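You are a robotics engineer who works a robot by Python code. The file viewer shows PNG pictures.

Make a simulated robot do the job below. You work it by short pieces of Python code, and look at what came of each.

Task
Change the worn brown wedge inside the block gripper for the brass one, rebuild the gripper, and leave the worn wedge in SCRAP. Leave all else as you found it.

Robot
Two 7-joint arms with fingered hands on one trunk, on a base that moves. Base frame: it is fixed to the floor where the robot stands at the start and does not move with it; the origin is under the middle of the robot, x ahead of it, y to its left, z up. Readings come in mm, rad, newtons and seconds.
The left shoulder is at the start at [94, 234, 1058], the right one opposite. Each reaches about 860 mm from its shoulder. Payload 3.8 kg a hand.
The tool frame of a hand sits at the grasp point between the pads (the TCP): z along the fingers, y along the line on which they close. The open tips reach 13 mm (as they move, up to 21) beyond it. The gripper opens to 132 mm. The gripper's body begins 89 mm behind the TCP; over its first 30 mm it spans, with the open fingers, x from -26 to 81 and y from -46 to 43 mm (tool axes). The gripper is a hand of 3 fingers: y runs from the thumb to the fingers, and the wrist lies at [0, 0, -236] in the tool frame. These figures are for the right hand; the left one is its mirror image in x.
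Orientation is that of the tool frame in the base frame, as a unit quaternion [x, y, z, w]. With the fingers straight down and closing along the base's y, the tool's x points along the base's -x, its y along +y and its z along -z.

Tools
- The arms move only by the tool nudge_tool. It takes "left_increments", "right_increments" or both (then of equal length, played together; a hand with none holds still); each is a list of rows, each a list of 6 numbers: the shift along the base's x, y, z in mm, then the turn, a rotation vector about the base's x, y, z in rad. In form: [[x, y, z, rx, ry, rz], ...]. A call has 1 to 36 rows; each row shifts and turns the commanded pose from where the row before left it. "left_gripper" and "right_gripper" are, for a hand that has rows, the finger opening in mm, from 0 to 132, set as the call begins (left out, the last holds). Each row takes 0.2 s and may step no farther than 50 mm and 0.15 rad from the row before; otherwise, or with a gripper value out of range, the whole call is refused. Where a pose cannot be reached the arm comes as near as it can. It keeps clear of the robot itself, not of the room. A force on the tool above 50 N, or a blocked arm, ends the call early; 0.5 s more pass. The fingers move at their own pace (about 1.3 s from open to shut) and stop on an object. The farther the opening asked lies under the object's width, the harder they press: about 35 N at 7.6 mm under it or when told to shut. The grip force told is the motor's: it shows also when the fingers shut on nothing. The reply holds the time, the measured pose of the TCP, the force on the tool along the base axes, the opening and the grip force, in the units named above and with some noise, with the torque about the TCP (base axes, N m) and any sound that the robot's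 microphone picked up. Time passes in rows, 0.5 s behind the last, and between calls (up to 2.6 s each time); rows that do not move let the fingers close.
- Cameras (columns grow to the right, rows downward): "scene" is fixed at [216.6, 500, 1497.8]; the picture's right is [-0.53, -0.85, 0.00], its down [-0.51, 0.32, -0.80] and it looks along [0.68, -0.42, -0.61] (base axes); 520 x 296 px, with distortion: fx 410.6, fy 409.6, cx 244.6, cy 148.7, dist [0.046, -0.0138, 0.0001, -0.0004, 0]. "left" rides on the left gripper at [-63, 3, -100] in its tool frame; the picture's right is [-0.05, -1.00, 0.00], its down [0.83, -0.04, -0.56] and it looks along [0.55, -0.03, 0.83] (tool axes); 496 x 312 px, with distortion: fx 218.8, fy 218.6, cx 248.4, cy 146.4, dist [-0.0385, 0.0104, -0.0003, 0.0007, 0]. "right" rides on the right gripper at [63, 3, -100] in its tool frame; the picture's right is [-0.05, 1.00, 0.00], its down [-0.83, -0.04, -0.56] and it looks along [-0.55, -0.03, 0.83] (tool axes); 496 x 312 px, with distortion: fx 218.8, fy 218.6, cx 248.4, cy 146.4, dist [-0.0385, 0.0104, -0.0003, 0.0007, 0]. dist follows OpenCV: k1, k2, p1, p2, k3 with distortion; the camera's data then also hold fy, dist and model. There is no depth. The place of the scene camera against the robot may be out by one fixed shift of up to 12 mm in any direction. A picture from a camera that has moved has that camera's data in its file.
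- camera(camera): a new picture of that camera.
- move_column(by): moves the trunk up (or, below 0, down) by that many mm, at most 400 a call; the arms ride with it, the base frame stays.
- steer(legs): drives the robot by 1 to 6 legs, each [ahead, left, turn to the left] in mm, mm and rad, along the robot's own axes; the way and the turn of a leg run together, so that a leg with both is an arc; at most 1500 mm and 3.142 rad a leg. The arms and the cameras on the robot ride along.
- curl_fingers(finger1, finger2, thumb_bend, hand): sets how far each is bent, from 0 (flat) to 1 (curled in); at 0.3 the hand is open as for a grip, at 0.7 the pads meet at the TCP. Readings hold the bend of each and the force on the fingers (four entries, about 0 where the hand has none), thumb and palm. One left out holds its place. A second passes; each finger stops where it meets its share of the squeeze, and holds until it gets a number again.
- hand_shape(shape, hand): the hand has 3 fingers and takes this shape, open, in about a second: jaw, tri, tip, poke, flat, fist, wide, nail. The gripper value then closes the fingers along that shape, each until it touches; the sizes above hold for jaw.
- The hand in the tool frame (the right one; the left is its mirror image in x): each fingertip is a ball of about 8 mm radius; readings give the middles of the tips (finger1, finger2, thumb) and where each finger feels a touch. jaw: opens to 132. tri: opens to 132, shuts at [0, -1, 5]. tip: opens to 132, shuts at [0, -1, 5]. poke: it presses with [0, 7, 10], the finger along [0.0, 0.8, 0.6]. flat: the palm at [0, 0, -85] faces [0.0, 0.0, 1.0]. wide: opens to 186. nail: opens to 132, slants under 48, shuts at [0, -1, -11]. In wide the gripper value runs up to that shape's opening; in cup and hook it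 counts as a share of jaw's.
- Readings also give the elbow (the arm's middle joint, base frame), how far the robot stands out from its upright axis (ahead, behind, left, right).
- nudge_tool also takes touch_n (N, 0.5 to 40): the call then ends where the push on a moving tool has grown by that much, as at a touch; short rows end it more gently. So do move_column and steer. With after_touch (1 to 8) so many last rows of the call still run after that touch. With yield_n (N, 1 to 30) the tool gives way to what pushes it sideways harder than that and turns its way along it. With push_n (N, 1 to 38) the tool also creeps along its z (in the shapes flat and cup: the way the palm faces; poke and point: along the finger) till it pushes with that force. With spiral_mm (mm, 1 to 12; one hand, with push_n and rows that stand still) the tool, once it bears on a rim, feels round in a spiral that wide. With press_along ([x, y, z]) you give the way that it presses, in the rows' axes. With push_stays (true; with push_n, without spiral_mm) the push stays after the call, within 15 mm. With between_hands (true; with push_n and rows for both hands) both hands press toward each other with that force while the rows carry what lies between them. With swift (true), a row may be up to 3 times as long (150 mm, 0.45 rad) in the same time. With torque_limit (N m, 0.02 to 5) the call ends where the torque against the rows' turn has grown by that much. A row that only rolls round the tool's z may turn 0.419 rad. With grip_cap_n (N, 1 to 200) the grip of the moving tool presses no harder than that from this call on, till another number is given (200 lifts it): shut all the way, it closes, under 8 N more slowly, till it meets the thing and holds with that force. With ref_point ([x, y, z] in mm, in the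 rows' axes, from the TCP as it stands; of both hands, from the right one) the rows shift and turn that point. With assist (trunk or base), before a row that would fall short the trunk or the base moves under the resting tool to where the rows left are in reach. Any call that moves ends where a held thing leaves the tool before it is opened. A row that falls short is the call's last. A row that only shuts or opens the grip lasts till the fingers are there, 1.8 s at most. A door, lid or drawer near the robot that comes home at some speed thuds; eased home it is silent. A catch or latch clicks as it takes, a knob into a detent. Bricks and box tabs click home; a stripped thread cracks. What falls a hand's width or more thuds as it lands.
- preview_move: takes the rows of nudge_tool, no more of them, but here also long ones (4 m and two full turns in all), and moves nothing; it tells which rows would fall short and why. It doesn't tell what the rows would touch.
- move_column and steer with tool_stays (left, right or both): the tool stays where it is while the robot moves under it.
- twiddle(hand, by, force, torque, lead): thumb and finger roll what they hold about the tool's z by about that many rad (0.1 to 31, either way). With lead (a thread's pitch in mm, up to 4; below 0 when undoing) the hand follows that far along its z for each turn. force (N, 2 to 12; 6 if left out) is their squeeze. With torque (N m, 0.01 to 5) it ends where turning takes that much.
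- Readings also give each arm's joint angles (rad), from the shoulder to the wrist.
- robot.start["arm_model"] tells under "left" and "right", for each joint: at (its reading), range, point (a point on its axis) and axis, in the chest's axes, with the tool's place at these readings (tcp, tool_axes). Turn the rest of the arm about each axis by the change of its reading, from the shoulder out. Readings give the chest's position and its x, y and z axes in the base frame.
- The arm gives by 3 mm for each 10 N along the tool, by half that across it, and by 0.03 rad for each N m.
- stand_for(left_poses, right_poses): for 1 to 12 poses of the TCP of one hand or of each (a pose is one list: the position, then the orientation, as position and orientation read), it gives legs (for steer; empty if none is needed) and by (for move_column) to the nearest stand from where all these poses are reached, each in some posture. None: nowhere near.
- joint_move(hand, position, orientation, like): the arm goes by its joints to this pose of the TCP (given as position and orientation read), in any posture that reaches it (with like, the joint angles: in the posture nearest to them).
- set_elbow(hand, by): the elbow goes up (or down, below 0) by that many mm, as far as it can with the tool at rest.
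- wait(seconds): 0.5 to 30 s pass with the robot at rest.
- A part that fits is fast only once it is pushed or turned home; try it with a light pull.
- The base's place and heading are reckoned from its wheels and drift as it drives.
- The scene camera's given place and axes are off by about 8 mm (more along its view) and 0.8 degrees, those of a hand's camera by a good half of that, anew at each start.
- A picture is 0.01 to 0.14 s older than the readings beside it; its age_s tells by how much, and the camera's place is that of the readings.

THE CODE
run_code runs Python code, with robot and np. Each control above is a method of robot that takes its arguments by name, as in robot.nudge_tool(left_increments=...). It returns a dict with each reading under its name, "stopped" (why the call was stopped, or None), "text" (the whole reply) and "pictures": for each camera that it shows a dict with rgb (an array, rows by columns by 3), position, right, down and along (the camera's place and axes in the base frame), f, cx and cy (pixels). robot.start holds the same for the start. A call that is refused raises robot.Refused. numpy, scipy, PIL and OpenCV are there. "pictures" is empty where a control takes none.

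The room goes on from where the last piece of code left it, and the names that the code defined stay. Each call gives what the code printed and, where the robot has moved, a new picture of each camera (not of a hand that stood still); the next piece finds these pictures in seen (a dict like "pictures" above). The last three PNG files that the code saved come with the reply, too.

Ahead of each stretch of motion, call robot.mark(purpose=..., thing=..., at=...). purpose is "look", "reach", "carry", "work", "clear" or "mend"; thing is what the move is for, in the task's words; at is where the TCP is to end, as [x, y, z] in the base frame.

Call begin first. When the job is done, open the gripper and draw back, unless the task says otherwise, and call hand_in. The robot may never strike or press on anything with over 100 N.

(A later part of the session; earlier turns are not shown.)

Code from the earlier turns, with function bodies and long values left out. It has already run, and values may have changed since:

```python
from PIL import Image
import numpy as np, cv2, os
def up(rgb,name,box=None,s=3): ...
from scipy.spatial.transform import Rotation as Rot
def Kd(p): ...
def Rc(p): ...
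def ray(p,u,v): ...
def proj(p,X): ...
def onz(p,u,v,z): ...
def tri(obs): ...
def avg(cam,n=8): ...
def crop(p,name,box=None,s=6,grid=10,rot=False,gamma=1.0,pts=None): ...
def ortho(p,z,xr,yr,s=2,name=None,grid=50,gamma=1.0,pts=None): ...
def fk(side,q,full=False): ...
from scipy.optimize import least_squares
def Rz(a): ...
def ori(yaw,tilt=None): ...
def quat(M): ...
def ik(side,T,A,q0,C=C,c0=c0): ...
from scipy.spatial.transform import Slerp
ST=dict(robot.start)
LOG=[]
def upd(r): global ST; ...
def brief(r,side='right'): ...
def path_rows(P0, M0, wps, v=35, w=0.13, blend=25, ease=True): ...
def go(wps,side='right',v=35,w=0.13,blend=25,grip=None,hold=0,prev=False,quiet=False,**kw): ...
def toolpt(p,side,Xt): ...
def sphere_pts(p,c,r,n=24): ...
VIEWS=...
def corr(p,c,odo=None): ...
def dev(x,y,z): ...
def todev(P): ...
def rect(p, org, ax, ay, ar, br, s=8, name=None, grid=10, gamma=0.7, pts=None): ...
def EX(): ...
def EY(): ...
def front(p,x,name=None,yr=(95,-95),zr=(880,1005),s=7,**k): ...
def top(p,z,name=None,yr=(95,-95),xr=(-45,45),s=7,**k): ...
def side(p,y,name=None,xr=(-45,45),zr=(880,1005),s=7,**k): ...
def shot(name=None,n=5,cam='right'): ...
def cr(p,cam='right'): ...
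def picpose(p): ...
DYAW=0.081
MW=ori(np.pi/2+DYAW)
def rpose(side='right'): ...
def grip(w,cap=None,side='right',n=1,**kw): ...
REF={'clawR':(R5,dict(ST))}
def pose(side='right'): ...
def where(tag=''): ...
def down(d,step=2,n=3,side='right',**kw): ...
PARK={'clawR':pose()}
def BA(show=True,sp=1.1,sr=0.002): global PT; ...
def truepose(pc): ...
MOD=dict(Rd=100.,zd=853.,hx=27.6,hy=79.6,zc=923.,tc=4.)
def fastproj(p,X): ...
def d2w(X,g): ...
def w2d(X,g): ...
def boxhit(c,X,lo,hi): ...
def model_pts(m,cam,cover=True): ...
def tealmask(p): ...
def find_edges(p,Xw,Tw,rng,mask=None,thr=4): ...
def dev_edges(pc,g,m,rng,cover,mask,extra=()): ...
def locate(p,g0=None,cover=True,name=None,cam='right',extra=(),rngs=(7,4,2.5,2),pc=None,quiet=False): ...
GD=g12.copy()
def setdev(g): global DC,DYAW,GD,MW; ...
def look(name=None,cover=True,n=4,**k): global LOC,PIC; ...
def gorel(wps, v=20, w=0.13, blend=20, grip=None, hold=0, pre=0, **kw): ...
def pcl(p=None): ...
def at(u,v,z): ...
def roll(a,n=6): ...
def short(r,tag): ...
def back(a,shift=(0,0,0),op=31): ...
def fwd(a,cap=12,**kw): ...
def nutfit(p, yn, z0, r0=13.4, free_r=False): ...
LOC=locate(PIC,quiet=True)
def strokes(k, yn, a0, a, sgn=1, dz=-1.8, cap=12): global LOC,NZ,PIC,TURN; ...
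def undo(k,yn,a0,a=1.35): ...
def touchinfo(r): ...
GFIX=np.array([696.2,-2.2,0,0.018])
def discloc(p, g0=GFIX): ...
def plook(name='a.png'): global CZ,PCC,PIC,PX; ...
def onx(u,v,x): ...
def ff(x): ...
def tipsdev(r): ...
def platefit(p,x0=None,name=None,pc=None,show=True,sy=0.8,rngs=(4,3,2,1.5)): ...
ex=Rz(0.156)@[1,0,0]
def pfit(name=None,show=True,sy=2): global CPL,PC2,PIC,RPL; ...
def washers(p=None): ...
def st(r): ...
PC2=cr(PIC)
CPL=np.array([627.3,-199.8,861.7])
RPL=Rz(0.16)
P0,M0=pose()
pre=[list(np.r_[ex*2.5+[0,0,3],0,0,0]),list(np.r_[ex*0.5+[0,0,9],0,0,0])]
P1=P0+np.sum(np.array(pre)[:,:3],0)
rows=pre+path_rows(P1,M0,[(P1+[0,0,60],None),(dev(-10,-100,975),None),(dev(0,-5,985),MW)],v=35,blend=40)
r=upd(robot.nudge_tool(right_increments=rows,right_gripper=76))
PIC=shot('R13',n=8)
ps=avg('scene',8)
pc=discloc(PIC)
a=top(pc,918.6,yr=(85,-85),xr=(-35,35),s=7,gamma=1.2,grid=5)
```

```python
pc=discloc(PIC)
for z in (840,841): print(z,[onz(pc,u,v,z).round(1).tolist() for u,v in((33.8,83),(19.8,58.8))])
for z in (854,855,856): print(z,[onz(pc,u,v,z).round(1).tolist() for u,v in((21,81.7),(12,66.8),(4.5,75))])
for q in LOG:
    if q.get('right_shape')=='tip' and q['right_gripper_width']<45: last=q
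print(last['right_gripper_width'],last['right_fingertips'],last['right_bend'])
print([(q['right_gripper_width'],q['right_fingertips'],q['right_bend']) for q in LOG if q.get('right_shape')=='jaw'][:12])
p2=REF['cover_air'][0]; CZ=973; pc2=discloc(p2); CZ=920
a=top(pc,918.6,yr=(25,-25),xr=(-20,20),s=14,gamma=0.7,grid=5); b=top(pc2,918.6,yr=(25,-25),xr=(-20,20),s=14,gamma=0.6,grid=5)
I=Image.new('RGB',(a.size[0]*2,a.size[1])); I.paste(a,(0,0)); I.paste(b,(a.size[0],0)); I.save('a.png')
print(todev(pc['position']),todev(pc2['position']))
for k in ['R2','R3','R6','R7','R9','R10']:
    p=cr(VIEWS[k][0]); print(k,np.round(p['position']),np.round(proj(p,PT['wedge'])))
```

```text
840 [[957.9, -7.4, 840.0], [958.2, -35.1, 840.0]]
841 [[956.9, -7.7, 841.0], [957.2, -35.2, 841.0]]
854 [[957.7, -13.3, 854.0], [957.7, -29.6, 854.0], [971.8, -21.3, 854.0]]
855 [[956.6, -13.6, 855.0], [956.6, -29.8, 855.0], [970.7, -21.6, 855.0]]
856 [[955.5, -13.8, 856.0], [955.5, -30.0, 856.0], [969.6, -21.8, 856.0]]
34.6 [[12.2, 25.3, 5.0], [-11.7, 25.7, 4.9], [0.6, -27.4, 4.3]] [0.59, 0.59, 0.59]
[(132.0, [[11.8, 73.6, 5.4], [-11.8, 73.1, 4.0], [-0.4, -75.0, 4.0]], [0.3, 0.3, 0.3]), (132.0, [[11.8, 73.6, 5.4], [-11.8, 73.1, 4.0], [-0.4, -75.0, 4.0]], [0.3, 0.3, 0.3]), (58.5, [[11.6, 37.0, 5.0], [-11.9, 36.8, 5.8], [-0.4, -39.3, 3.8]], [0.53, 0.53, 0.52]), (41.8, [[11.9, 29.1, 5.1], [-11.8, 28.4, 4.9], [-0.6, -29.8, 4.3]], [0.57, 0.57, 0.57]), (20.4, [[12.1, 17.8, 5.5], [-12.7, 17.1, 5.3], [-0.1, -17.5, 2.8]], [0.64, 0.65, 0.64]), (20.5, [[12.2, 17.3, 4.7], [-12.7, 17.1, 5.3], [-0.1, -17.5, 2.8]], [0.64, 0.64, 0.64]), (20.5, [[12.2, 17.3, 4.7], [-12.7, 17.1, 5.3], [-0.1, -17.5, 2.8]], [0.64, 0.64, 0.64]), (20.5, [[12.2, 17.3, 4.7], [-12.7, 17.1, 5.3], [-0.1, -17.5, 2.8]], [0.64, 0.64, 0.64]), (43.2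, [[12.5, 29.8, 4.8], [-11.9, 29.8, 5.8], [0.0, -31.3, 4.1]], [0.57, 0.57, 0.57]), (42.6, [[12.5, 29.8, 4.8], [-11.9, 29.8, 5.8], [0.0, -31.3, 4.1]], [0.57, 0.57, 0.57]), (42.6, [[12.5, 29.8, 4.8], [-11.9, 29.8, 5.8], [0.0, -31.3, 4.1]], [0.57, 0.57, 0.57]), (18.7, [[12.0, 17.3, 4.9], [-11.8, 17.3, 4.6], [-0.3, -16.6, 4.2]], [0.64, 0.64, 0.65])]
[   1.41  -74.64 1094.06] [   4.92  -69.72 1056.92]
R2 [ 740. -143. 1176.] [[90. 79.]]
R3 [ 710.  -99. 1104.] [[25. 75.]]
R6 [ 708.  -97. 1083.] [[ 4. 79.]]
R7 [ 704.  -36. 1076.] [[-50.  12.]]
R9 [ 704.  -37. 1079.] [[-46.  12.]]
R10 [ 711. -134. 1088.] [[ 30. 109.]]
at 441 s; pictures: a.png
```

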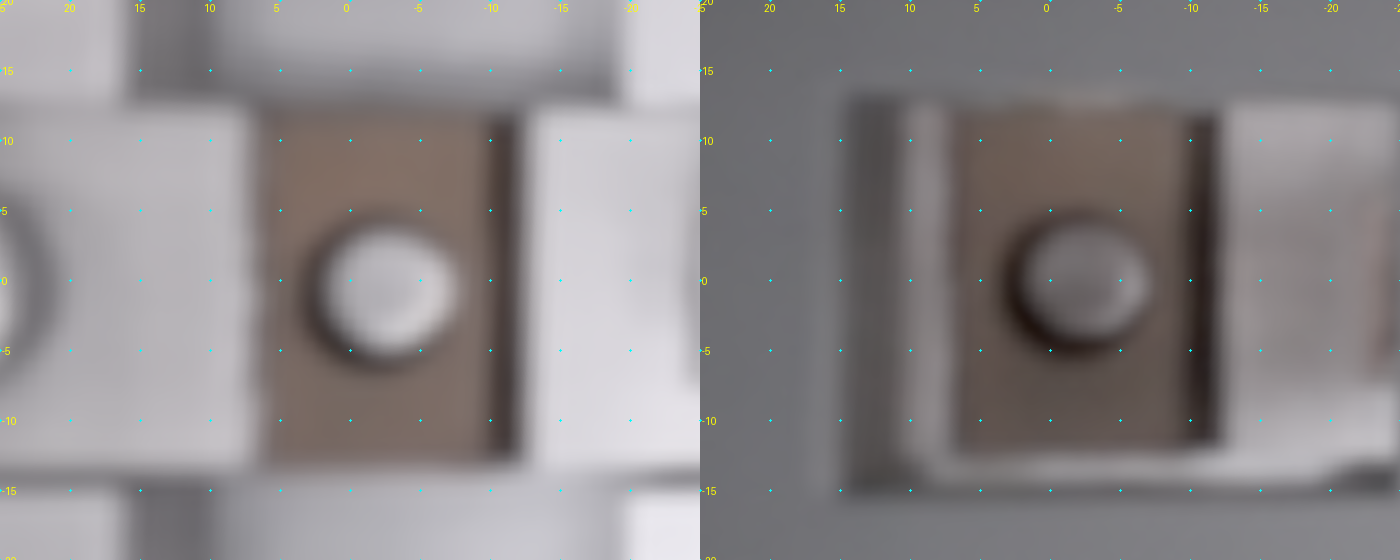

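```python
g,P,M=locate(PIC,cover=False,name='a.png')
go([(dev(0,28,975),ori(DYAW))],prev=True)
```

```text
device [695.608, -2.572, 1.695, 0.019] n [57, 20, 2, 0] med res 0.28 | TCP in device [  0.89  -5.57 984.27] rot [-0.004, 0.008, -0.007]
14 every row is in reach
right fingertips at the last pose, as now bent (base frame): [[683.0, 72.0, 970.0], [707.0, 72.0, 970.0], [697.0, -22.0, 972.0]]
at 441 s; pictures: scene, a.png
```

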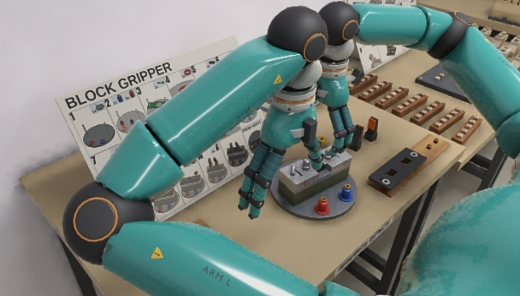

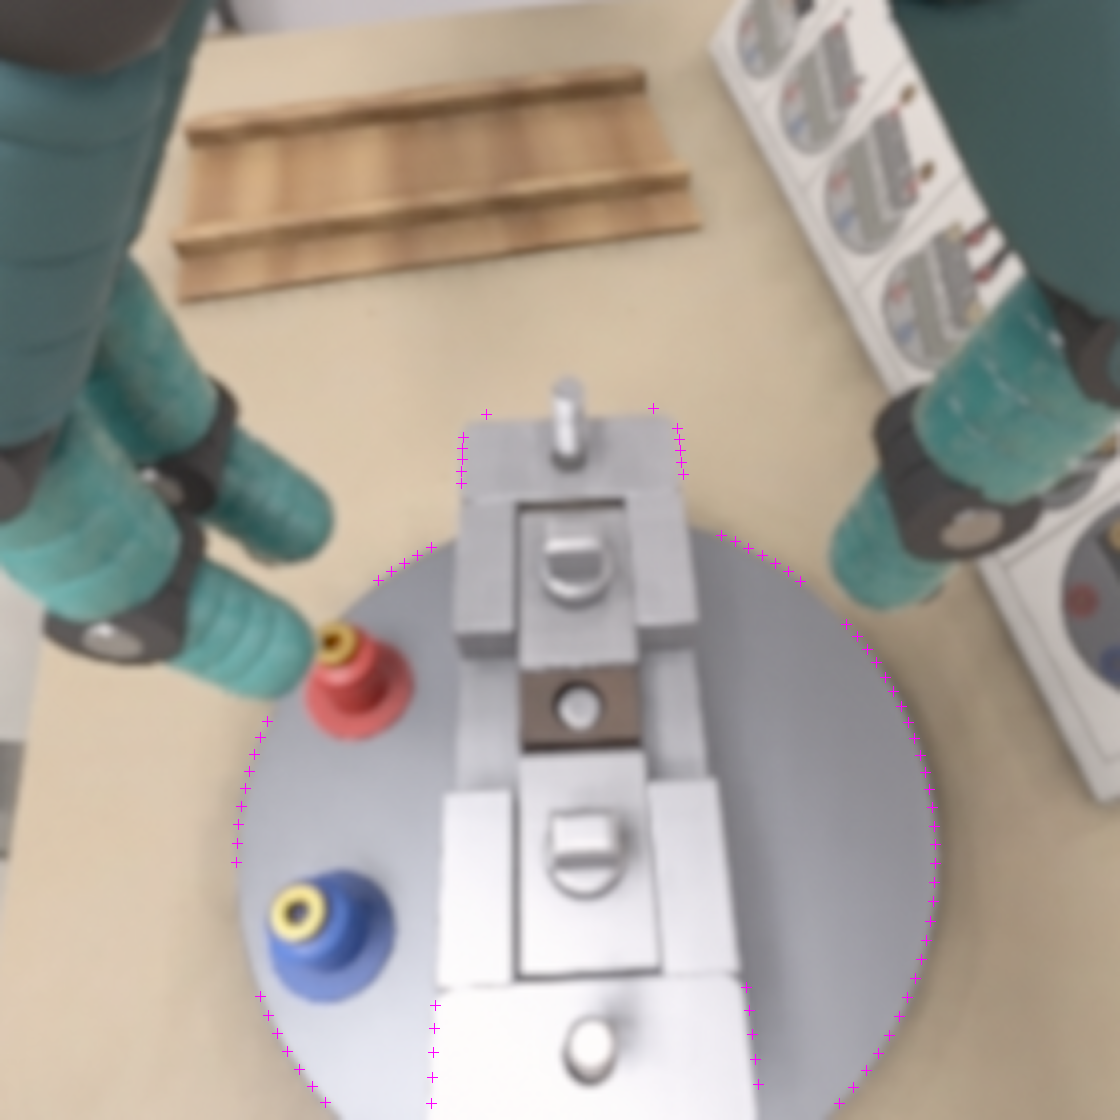

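```python
TOPM=dict(hx=27.7,wy=17.9,ce=53.7,cw=13.7,hy=80.0,zt=918.6)
def top_pts(m):
    X=[];T=[];G=[]
    for sx in(-1,1):
        for sy in(-1,1):
            y=sy*np.r_[np.linspace(21,51,14),np.linspace(59,75,7)]; X.append(np.stack([0*y+sx*m['hx'],y,0*y],1)); T+=[[0,1.,0]]*len(y); G+=[0]*len(y)
            x=sx*np.linspace(16.5,25,7); X.append(np.stack([x,0*x+sy*m['wy'],0*x],1)); T+=[[1.,0,0]]*7; G+=[1]*7
            x=sx*np.linspace(9,23,6); X.append(np.stack([x,0*x+sy*m['hy'],0*x],1)); T+=[[1.,0,0]]*6; G+=[2]*6
    return np.vstack(X)+[0,0,m['zt']],np.array(T),np.array(G)
def loc2(p,g0=None,name=None,extra=(),quiet=False,rngs=(5,3,2,1.5),box=(120,0,400,280)):
    pc=cr(p); g=np.array(GD if g0 is None else g0,float); gi=g.copy(); mask=tealmask(p); X,T,G=top_pts(TOPM)
    for rng in rngs:
        cam=w2d(pc['position'],g); e,n,ok=find_edges(pc,d2w(X,g),T@Rz(g[3]).T,rng,mask)
        for lo,hi in [([-6,60,920],[6,72,945]),([-6,-72,920],[6,-60,945])]+list(extra): ok&=~boxhit(cam,X,lo,hi)
        f=lambda x: np.r_[(((fastproj(pc,d2w(X,x))-e)*n).sum(1))[ok]/0.3,(x[:2]-gi[:2])/6,(x[2]-0.5)/1.0,(x[3]-gi[3])/0.1]
        r=least_squares(f,g,loss='cauchy',f_scale=1.5 if rng<4 else 4,x_scale=[1,1,1,.01]); g=r.x
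    P,M=truepose(pc); res=r.fun[:ok.sum()]*0.3
    if not quiet: print('device',np.round(g,3).tolist(),'n',[int((ok&(G==k)).sum()) for k in range(3)],'med res %.2f'%np.median(np.abs(res)),'| TCP in device',w2d(P,g),'rot',np.round(Rot.from_matrix(M@ori(np.pi/2+g[3]).T).as_rotvec(),3).tolist())
    if name: crop(p,name,box,s=4,rot=True,gamma=0.9,grid=0,pts=fastproj(pc,d2w(X,g))[ok])
    return g,P,M
def look2(name=None,n=5,**k):
    global LOC,PIC,PCL
    PIC=shot(n=n); g,P,M=loc2(PIC,name=name,**k); LOC=(g,P,M); setdev(g); PCL=pcl(); return PIC
look2('b.png')
top(PCL,918.6,'c.png',yr=(60,-60),xr=(-30,30),s=9,gamma=1.2,grid=5)
print('posts',[at(u,v,939).round(1).tolist() for u,v in((257,146.5),(253.7,71))])
robot.mark(purpose='reach',thing='left jaw of the block gripper',at=[695,27,939])
r=upd(robot.hand_shape(shape='jaw',hand='right'))
g,P,M=LOC
r=gorel([((0,12,985),-np.pi/4),((0,29.5,962),-np.pi/2)],v=12,w=0.14,blend=15,grip=26)
look2('a.png')
```

```text
device [695.09, -4.195, 0.993, 0.019] n [81, 28, 12] med res 0.20 | TCP in device [  1.44  -3.96 984.97] rot [-0.004, 0.008, -0.006]
posts [[-0.3, 30.5, 939.0], [0.3, -32.7, 939.0]]
t 445.4 stop None pos [694.5  27.5 962.1] yaw,ry,rx [0.024, -0.002, -0.006] F [-0.6, 0.3, 0.2] Tq [-0.03, 0.04, -0.01] w 25.7 gf 0.0 ff [0.0, 0.1, 0.0, 0.0, 0.0, 0.1]
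   >> right joints allow a turn about the tool's z of: [3.142, -2.967]
   >> stops so far: 1, the hardest at 76 N
device [695.09, -3.846, -0.914, 0.02] n [70, 21, 13] med res 0.17 | TCP in device [  0.65  29.35 963.9 ] rot [-0.005, -0.002, -1.57]
at 445 s; pictures: scene, right, b.png, c.png, a.png
```

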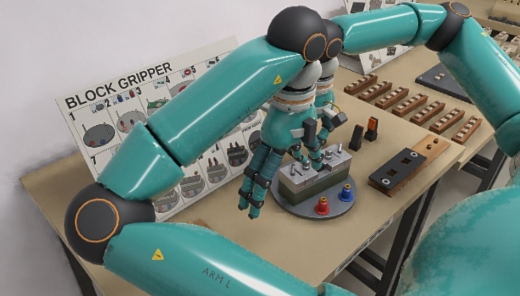

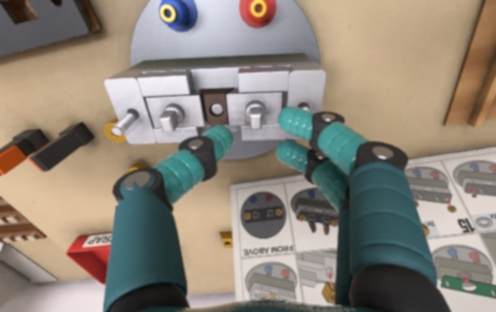

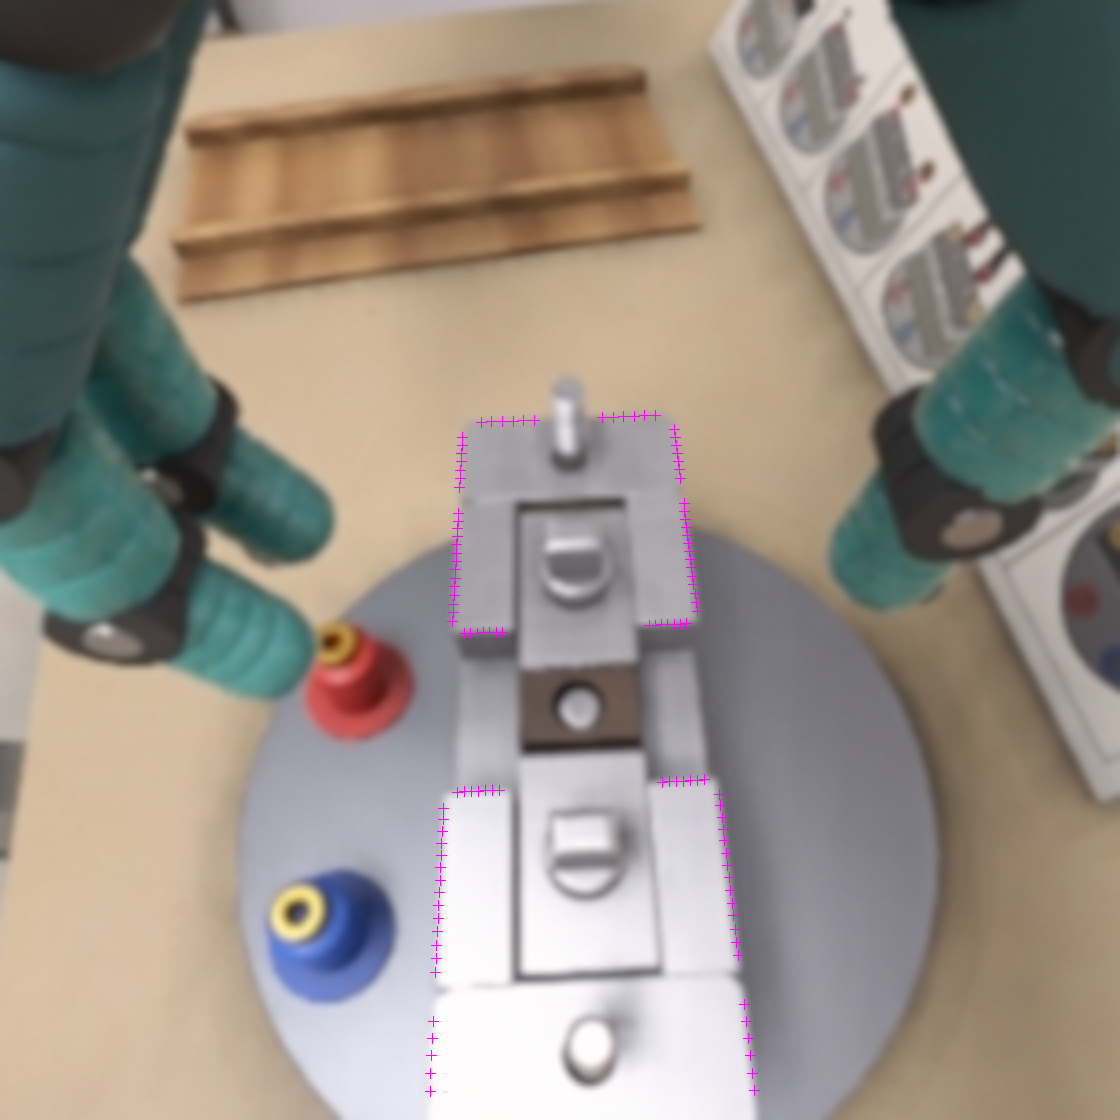

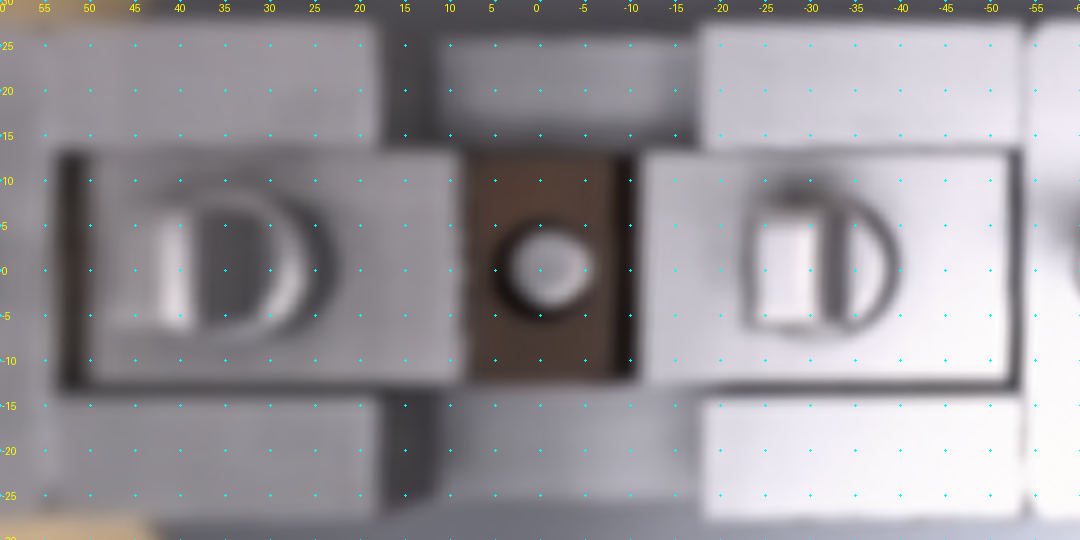

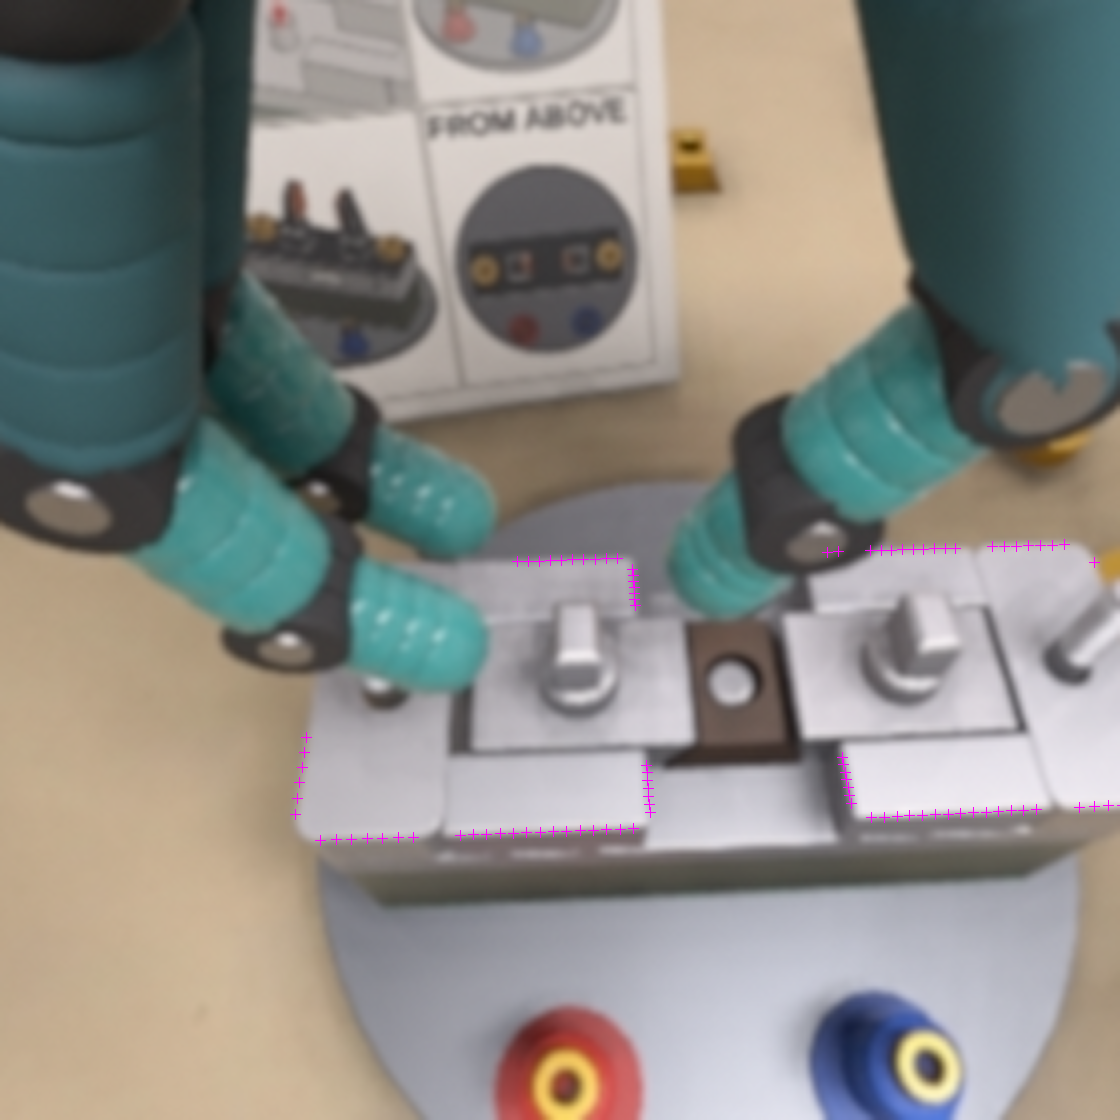

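```python
print('tenon top',[at(u,v,939).round(1).tolist() for u,v in((256,121.5),(251,115),(261,128))])
top(PCL,939,'b.png',yr=(50,10),xr=(-20,20),s=14,gamma=1.2,grid=5)
REF['jawL_seat']=(PIC,LOC)
r=gorel([((0.2,29.9,940.3),-np.pi/2)],v=8,grip=18,touch_n=6)
look2('a.png')
```

```text
tenon top [[0.4, 30.3, 939.0], [-4.6, 27.0, 939.0], [5.7, 33.6, 939.0]]
t 446.8 stop None pos [692.3  28.2 939.8] yaw,ry,rx [0.022, -0.004, 0.0] F [0.5, 0.4, 0.2] Tq [-0.02, 0.04, 0.03] w 17.6 gf 0.1 ff [0.0, 0.0, 0.0, 0.0, 0.0, 0.0]
   >> right joints allow a turn about the tool's z of: [3.142, -2.967]
   >> stops so far: 1, the hardest at 76 N
device [695.809, -2.17, -0.447, 0.02] n [59, 14, 12] med res 0.20 | TCP in device [ -0.84  30.41 940.87] rot [0.003, -0.0, -1.57]
at 447 s; pictures: scene, right, b.png, a.png
```

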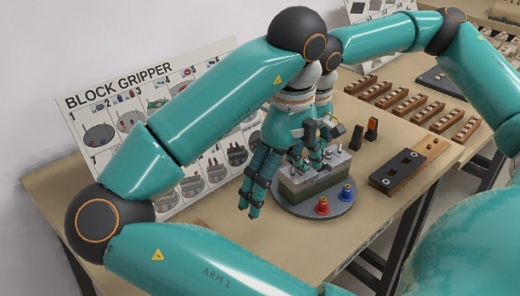

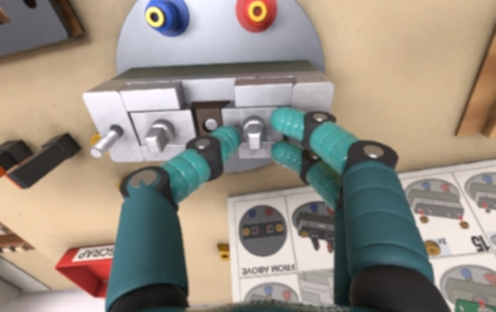

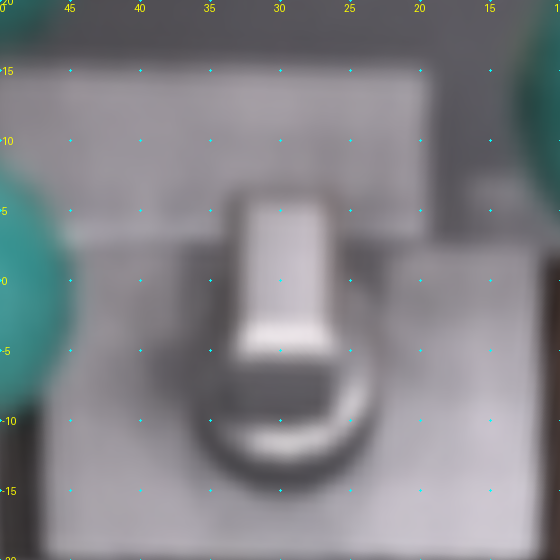

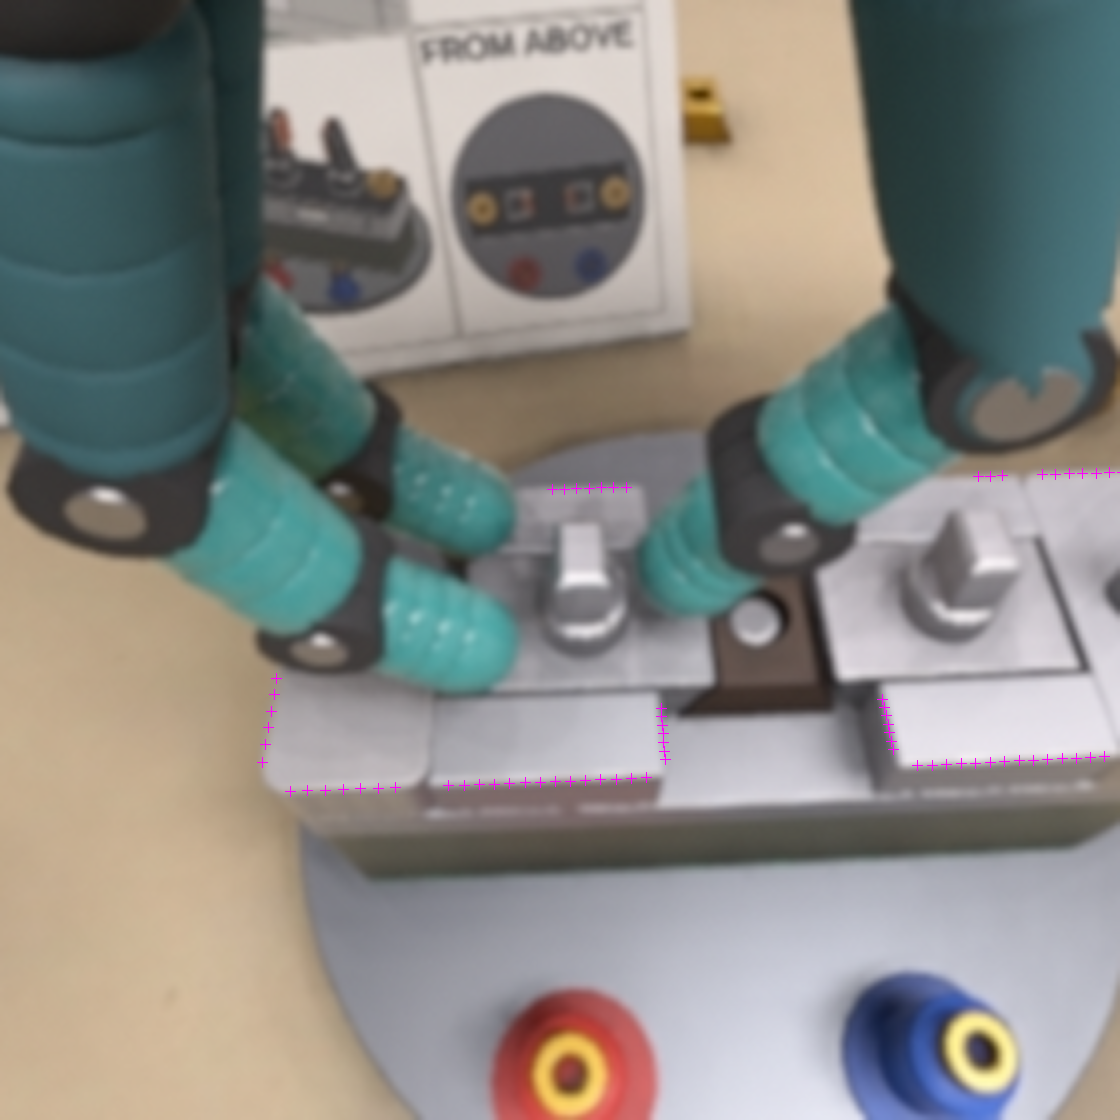

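```python
r=gorel([((0.4,29.2,939.3),-np.pi/2)],v=2)
r=grip(0,cap=8,n=3); print(r.get('right_touch'))
look2('a.png',box=(190,60,320,200))
```

```text
t 447.5 stop None pos [694.3  26.  937.5] yaw,ry,rx [0.022, -0.004, 0.0] F [-0.6, 0.1, 0.1] Tq [-0.02, -0.02, 0.01] w 17.8 gf 0.1 ff [0.1, 0.0, 0.1, 0.0, 0.0, 0.1]
   >> right joints allow a turn about the tool's z of: [3.142, -2.967]
   >> stops so far: 1, the hardest at 76 N
t 448.9 stop None pos [694.1  25.8 937.7] yaw,ry,rx [0.022, -0.004, 0.0] F [-0.7, -1.4, 0.5] Tq [0.04, 0.0, 0.0] w 0.1 gf 5.7 ff [4.0, 1.6, 0.1, 0.0, 5.6, 0.1]
   >> right joints allow a turn about the tool's z of: [3.142, -2.967]
   >> stops so far: 1, the hardest at 76 N
   tips [[12.3, 8.9, 5.9], [-12.0, 7.6, 4.8], [-0.8, -9.3, 4.1]]
[[7.3, 6.0, 5.9], [-4.8, 6.0, 4.9], [-0.3, -1.6, 3.9]]
device [695.807, -3.241, -0.766, 0.023] n [57, 14, 13] med res 0.19 | TCP in device [  1.05  28.94 938.82] rot [0.001, -0.003, -1.572]
at 449 s; pictures: scene, right, a.png
```

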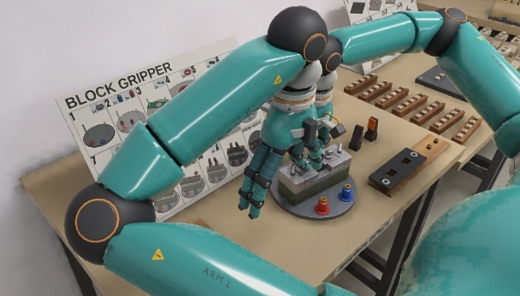

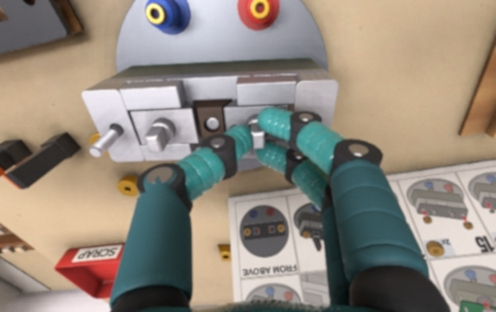

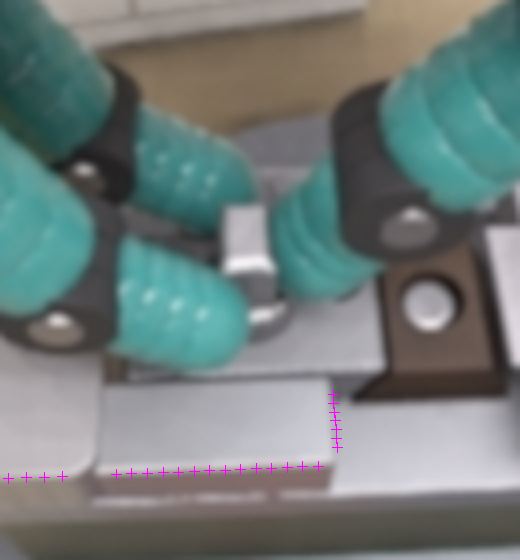

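```python
REF['jawL_grip']=(PIC,LOC,pose())
robot.mark(purpose='carry',thing='left jaw of the block gripper',at=[694,-150,874])
r=upd(robot.nudge_tool(right_increments=[[-0.3,0,1.5,0,0,0],[-0.3,0,3,0,0,0],[0,0,4,0,0,0],[0,0,5,0,0,0],[0,0,5,0,0,0],[0,0,3,0,0,0]],touch_n=6)); brief(r); print(r['right_fingertips'],r.get('right_touch'))
look2('a.png',box=(170,30,340,200),extra=[([-15,5,920],[15,55,965])])
```

```text
t 451.4 stop None pos [693.8  26.5 958.2] yaw,ry,rx [0.022, -0.004, 0.0] F [-0.4, -0.1, -1.1] Tq [-0.01, 0.03, 0.01] w 0.0 gf 8.3 ff [7.0, 1.8, 0.0, 0.1, 6.5, 0.0]
   >> right joints allow a turn about the tool's z of: [3.142, -2.967]
   >> stops so far: 1, the hardest at 76 N
[[12.3, 8.9, 5.9], [-11.3, 4.8, 3.9], [0.9, -8.1, 4.9]] [[6.9, 6.0, 6.7], [-5.0, 6.0, 4.9], [0.4, -1.5, 4.4]]
device [695.577, -3.76, -0.393, 0.02] n [61, 21, 13] med res 0.16 | TCP in device [  1.1   28.87 959.57] rot [0.004, -0.003, -1.571]
at 451 s; pictures: scene, right, a.png
```

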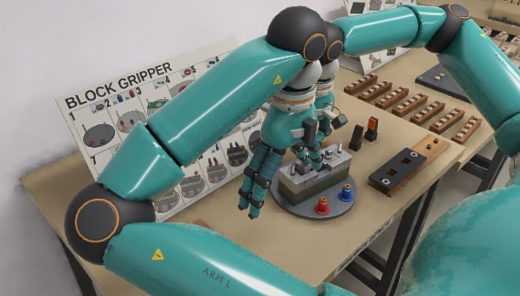

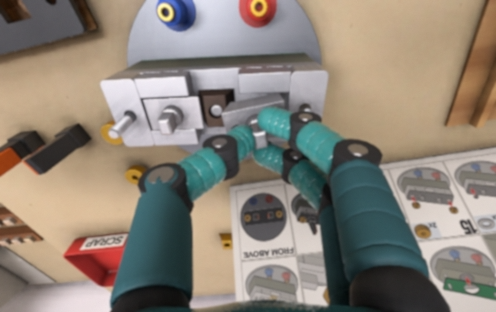

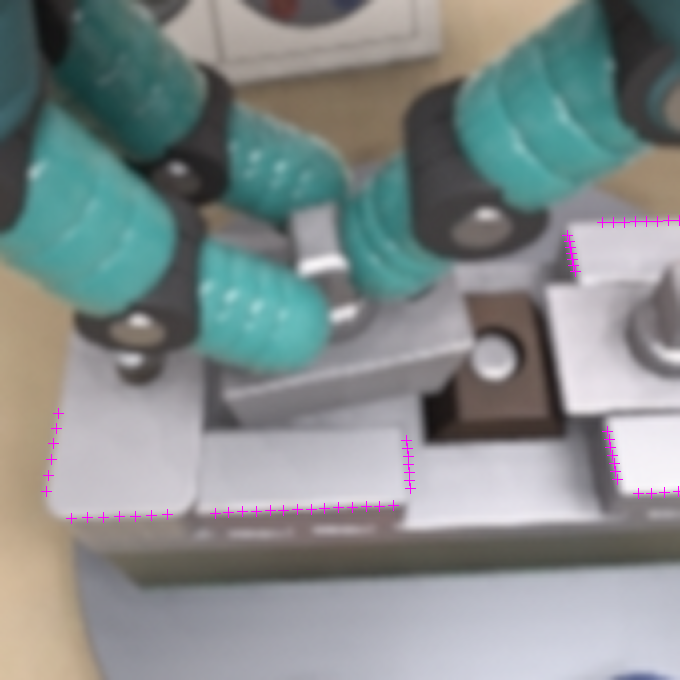

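```python
P0,M0=pose()
r=go([(P0+[2,0,24],None),([697,-70,984],None),([697,-150,965],None),([697,-152,884],None)],v=22,blend=20)
print(r['right_fingertips'],r.get('right_touch'))
PIC=shot(); crop(PIC,'a.png',(170,30,340,200),s=5,rot=True)
```

```text
t 454.8 stop None pos [ 693.8 -150.4  883.6] yaw,ry,rx [0.024, -0.002, -0.004] F [0.6, -0.3, -1.4] Tq [-0.03, -0.02, -0.01] w 0.0 gf 8.0 ff [7.4, 1.9, 0.0, 0.1, 6.1, 0.1]
   >> right joints allow a turn about the tool's z of: [3.316, -2.618]
   >> stops so far: 1, the hardest at 76 N
[[11.7, 9.1, 5.2], [-11.6, 5.8, 4.9], [0.9, -8.1, 4.9]] [[7.3, 5.0, 5.2], [-4.9, 4.5, 4.9], [1.7, -1.7, 4.2]]
at 455 s; pictures: scene, right, a.png
```

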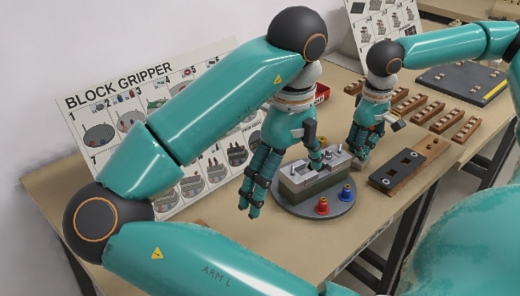

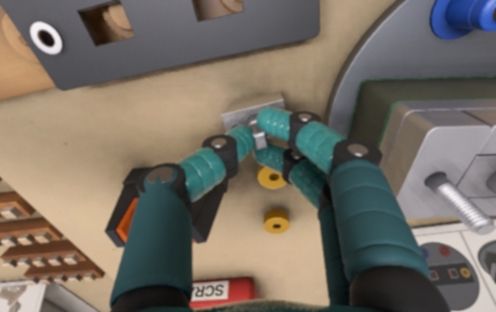

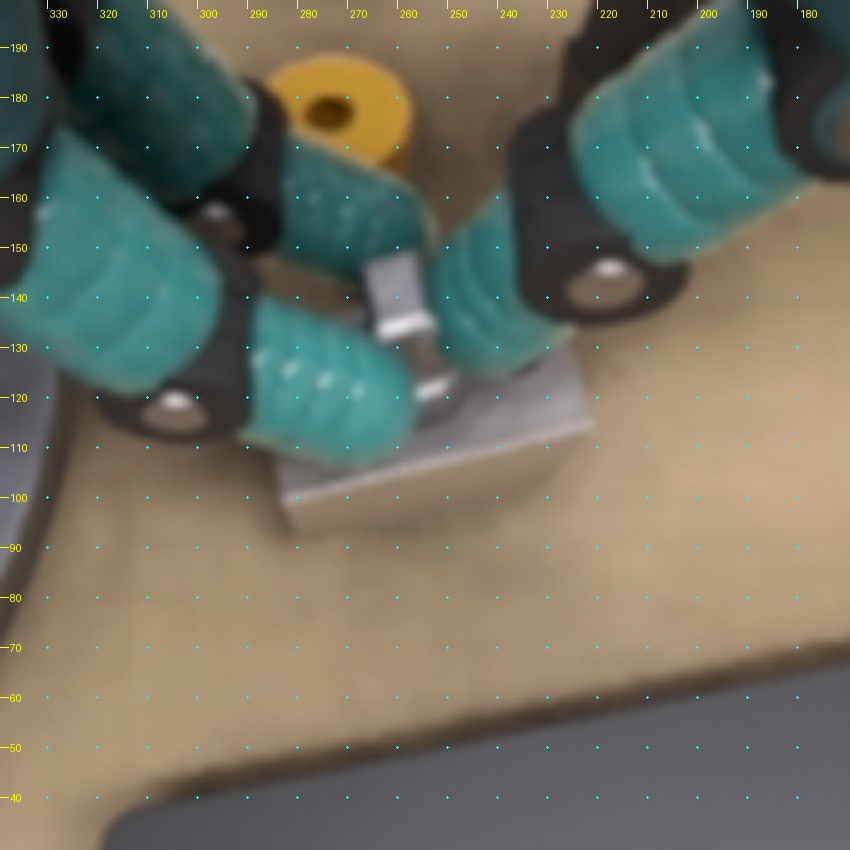

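```python
r=upd(robot.nudge_tool(right_increments=[[0,0,-3,0,0,0]]*2+[[0,0,-1.0,0,0,0]]*8,touch_n=2.5)); brief(r)
if r['stopped']:
    robot.mark(purpose='clear',thing='left jaw of the block gripper',at=[694,-150,900])
    PARK['jawL']=pose()
    r=grip(26,cap=12,n=2)
PIC=shot(); REF['jawL_park']=PIC; crop(PIC,'a.png',(170,30,340,200),s=5,rot=True)
```

```text
t 456.5 stop stopped in row 6 (right hand): the force on the tool changed by as much as was asked; the commanded pose now lies on the row's line, as far along as the tool got pos [ 696.5 -151.6  877. ] yaw,ry,rx [0.024, -0.002, -0.004] F [0.5, -0.2, -0.1] Tq [0.03, -0.03, 0.0] w 0.2 gf 8.4 ff [8.7, 4.0, 0.1, 0.0, 7.4, 0.1]
   >> right joints allow a turn about the tool's z of: [3.316, -2.618]
   >> stops so far: 1, the hardest at 76 N
   >> stopped in row 6 (right hand): the force on the tool changed by as much as was asked; the commanded pose now lies on the row's line, as far along as the tool got
t 458.1 stop None pos [ 696.3 -152.6  876.2] yaw,ry,rx [0.024, -0.002, -0.004] F [0.4, 0.7, -0.1] Tq [-0.04, -0.02, 0.03] w 25.5 gf 0.0 ff [0.1, 0.1, 0.0, 0.1, 0.0, 0.0]
   >> right joints allow a turn about the tool's z of: [3.316, -2.618]
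   >> stops so far: 1, the hardest at 76 N
   tips [[11.8, 20.8, 4.7], [-12.0, 20.8, 4.7], [-0.1, -22.3, 4.2]]
at 458 s; pictures: scene, right, a.png
```

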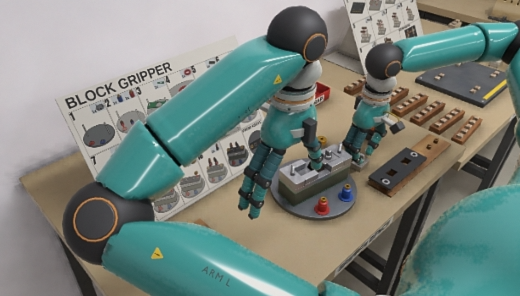

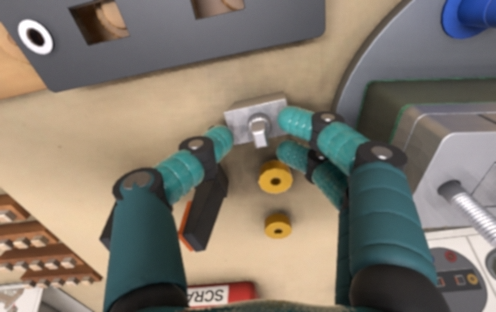

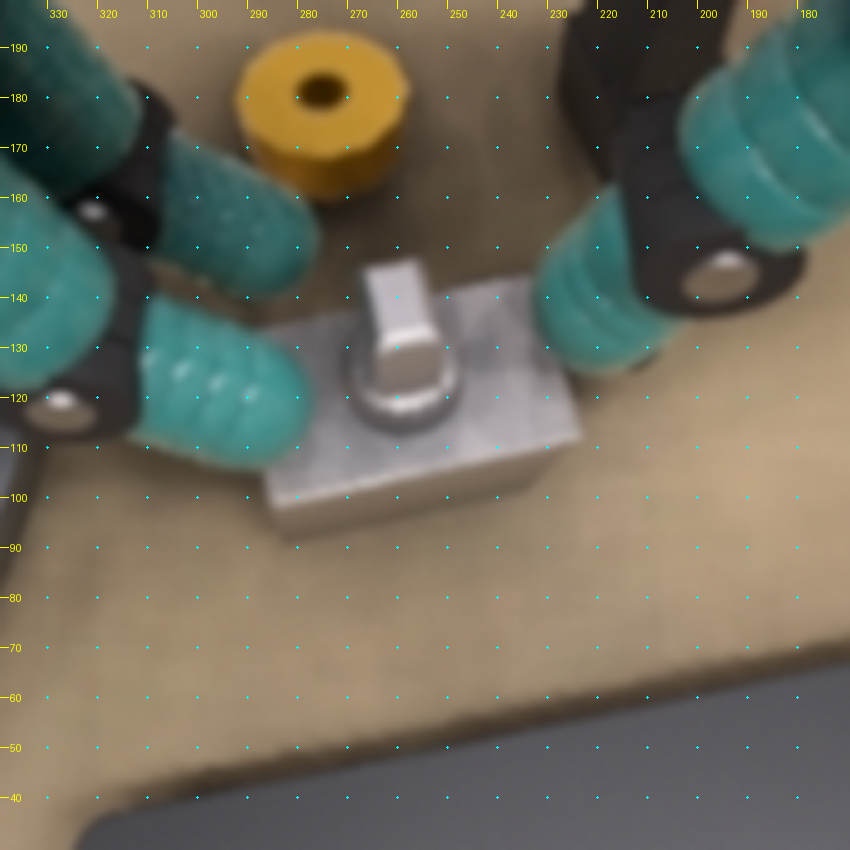

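```python
DEL=0.304
def pinch(C,yaw=0.,al=0.2,be=0.):
    # TCP pose that puts the middle between thumb and finger1 at C, pinch line along the heading yaw
    M=Rz(yaw)@Rot.from_rotvec([0,be,0]).as_matrix()@Rot.from_rotvec([al,0,0]).as_matrix()@ori(np.pi/2-DEL)
    return np.array(C,float)-M@np.array([6,-0.5,4.6]),M
P,M=pinch(dev(0,0,914),DYAW); print(P,M[:,2],M@np.array([12,38.2,0.7])/40)
print({k:ST[k] for k in ST if 'chest' in k or 'trunk' in k})
P0,M0=pose()
def pv(wps):
    rows=[];p,m=P0,M0
    for q,n in wps: rows.append(list(map(float,np.r_[np.array(q)-p,Rot.from_matrix(n@m.T).as_rotvec()]))); p,m=np.array(q),n
    print(robot.preview_move(right_increments=rows)['text'])
A=[(P0+[0,0,90],M0),pinch(dev(0,0,960),DYAW),pinch(dev(0,0,914),DYAW),pinch(dev(0,0,960),DYAW)]
pv(A)
for be in (0,-0.2,-0.35):
    print('bin',be); pv(A+[pinch([990,-215,930],0.1,0.1,be),pinch([995,-215,860],0.1,0.1,be)])
for al,be in((0.2,0),(0.25,0),(0.2,-0.06)):
    print('brass',al,be); pv(A+[pinch([960,-60,900],0.01,al,be),pinch([971,-21,875],0.01,al,be),pinch([971,-21,850],0.01,al,be)])
```

```text
[696.8    1.11 919.68] [-0.    0.2  -0.98] [-1.   -0.02 -0.02]
{'trunk travel left (down, up)': [-350.0, 132.0], 'chest position': [284.8, 25.4, 1047.9], 'chest axes': [[0.8637, 0.1332, -0.486], [-0.1524, 0.9883, 0.0], [0.4803, 0.0741, 0.874]]}
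every row is in reach
right fingertips at the last pose, as now bent (base frame): [[672.0, -3.0, 960.0], [678.0, 20.0, 965.0], [716.0, -3.0, 961.0]]
bin 0
right hand would fall short: row 5, 6 (row 5: the arm is stretched; short by 18.0 mm and 0.0 rad; no clear posture reaches the last pose from here; it does with the base 100.0 mm ahead and 0.0 to the left; it does with the tool turned by [-0.052, -0.262, -0.017] rad about the base axes; with assist the robot looks for a place from which the rows are in reach)
right fingertips at the last pose, as now bent (base frame): [[971.0, -216.0, 860.0], [976.0, -192.0, 862.0], [1016.0, -213.0, 861.0]]
bin -0.2
every row is in reach
right fingertips at the last pose, as now bent (base frame): [[972.0, -216.0, 856.0], [976.0, -192.0, 859.0], [1015.0, -213.0, 865.0]]
bin -0.35
every row is in reach
right fingertips at the last pose, as now bent (base frame): [[972.0, -216.0, 852.0], [976.0, -192.0, 857.0], [1014.0, -213.0, 868.0]]
brass 0.2 0
every row is in reach
right fingertips at the last pose, as now bent (base frame): [[947.0, -20.0, 850.0], [954.0, 3.0, 855.0], [992.0, -21.0, 851.0]]
brass 0.25 0
every row is in reach
right fingertips at the last pose, as now bent (base frame): [[947.0, -20.0, 850.0], [954.0, 3.0, 856.0], [992.0, -21.0, 851.0]]
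brass 0.2 -0.06
every row is in reach
right fingertips at the last pose, as now bent (base frame): [[947.0, -20.0, 849.0], [954.0, 3.0, 854.0], [992.0, -21.0, 852.0]]
at 458 s; pictures: scene
```

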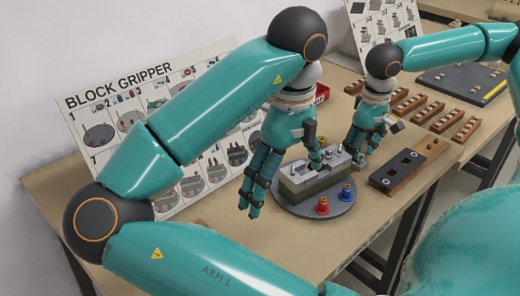

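```python
robot.mark(purpose='reach',thing='worn brown wedge',at=[697,1,920])
P0,M0=pose()
Pa,Ma=pinch(dev(0,-50,968),DYAW); Pb,Mb=pinch(dev(0,0,946),DYAW)
Mi=Slerp([0,1],Rot.from_matrix([M0,Ma]))([0.3,0.8]).as_matrix()
r=go([(P0+[0,0,30],None),(P0+[0,5,92],Mi[0]),(Pa,Mi[1]),(Pb+[0,0,14],Mb),(Pb,Mb)],v=30,w=0.14,blend=20,grip=38)
r=upd(robot.curl_fingers(finger2=0.44,hand='right')); brief(r); print(r['right_fingertips'],r['right_bend'])
look2('a.png')
```

```text
t 461.0 stop None pos [694.    2.3 950.6] yaw,ry,rx [1.286, 0.008, 0.202] F [-0.4, 0.3, -0.3] Tq [-0.01, 0.0, -0.02] w 37.4 gf 0.1 ff [0.0, 0.0, 0.1, 0.1, 0.0, 0.0]
   >> right joints allow a turn about the tool's z of: [4.712, -1.745]
   >> stops so far: 1, the hardest at 76 N
t 462.2 stop None pos [694.1   2.1 950.8] yaw,ry,rx [1.283, 0.008, 0.202] F [0.2, -0.7, -0.8] Tq [-0.03, 0.01, 0.0] w 41.4 gf 0.0 ff [0.0, 0.2, 0.1, 0.0, 0.0, 0.0]
   >> stops so far: 1, the hardest at 76 N
[[12.1, 26.8, 5.5], [-12.0, 49.8, 6.0], [0.3, -28.3, 4.2]] [0.59, 0.45, 0.58]
device [694.769, -2.603, 0.02, 0.021] n [60, 21, 11] med res 0.16 | TCP in device [  1.66   4.39 951.77] rot [0.2, 0.04, -0.307]
at 462 s; pictures: scene, right, a.png
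```

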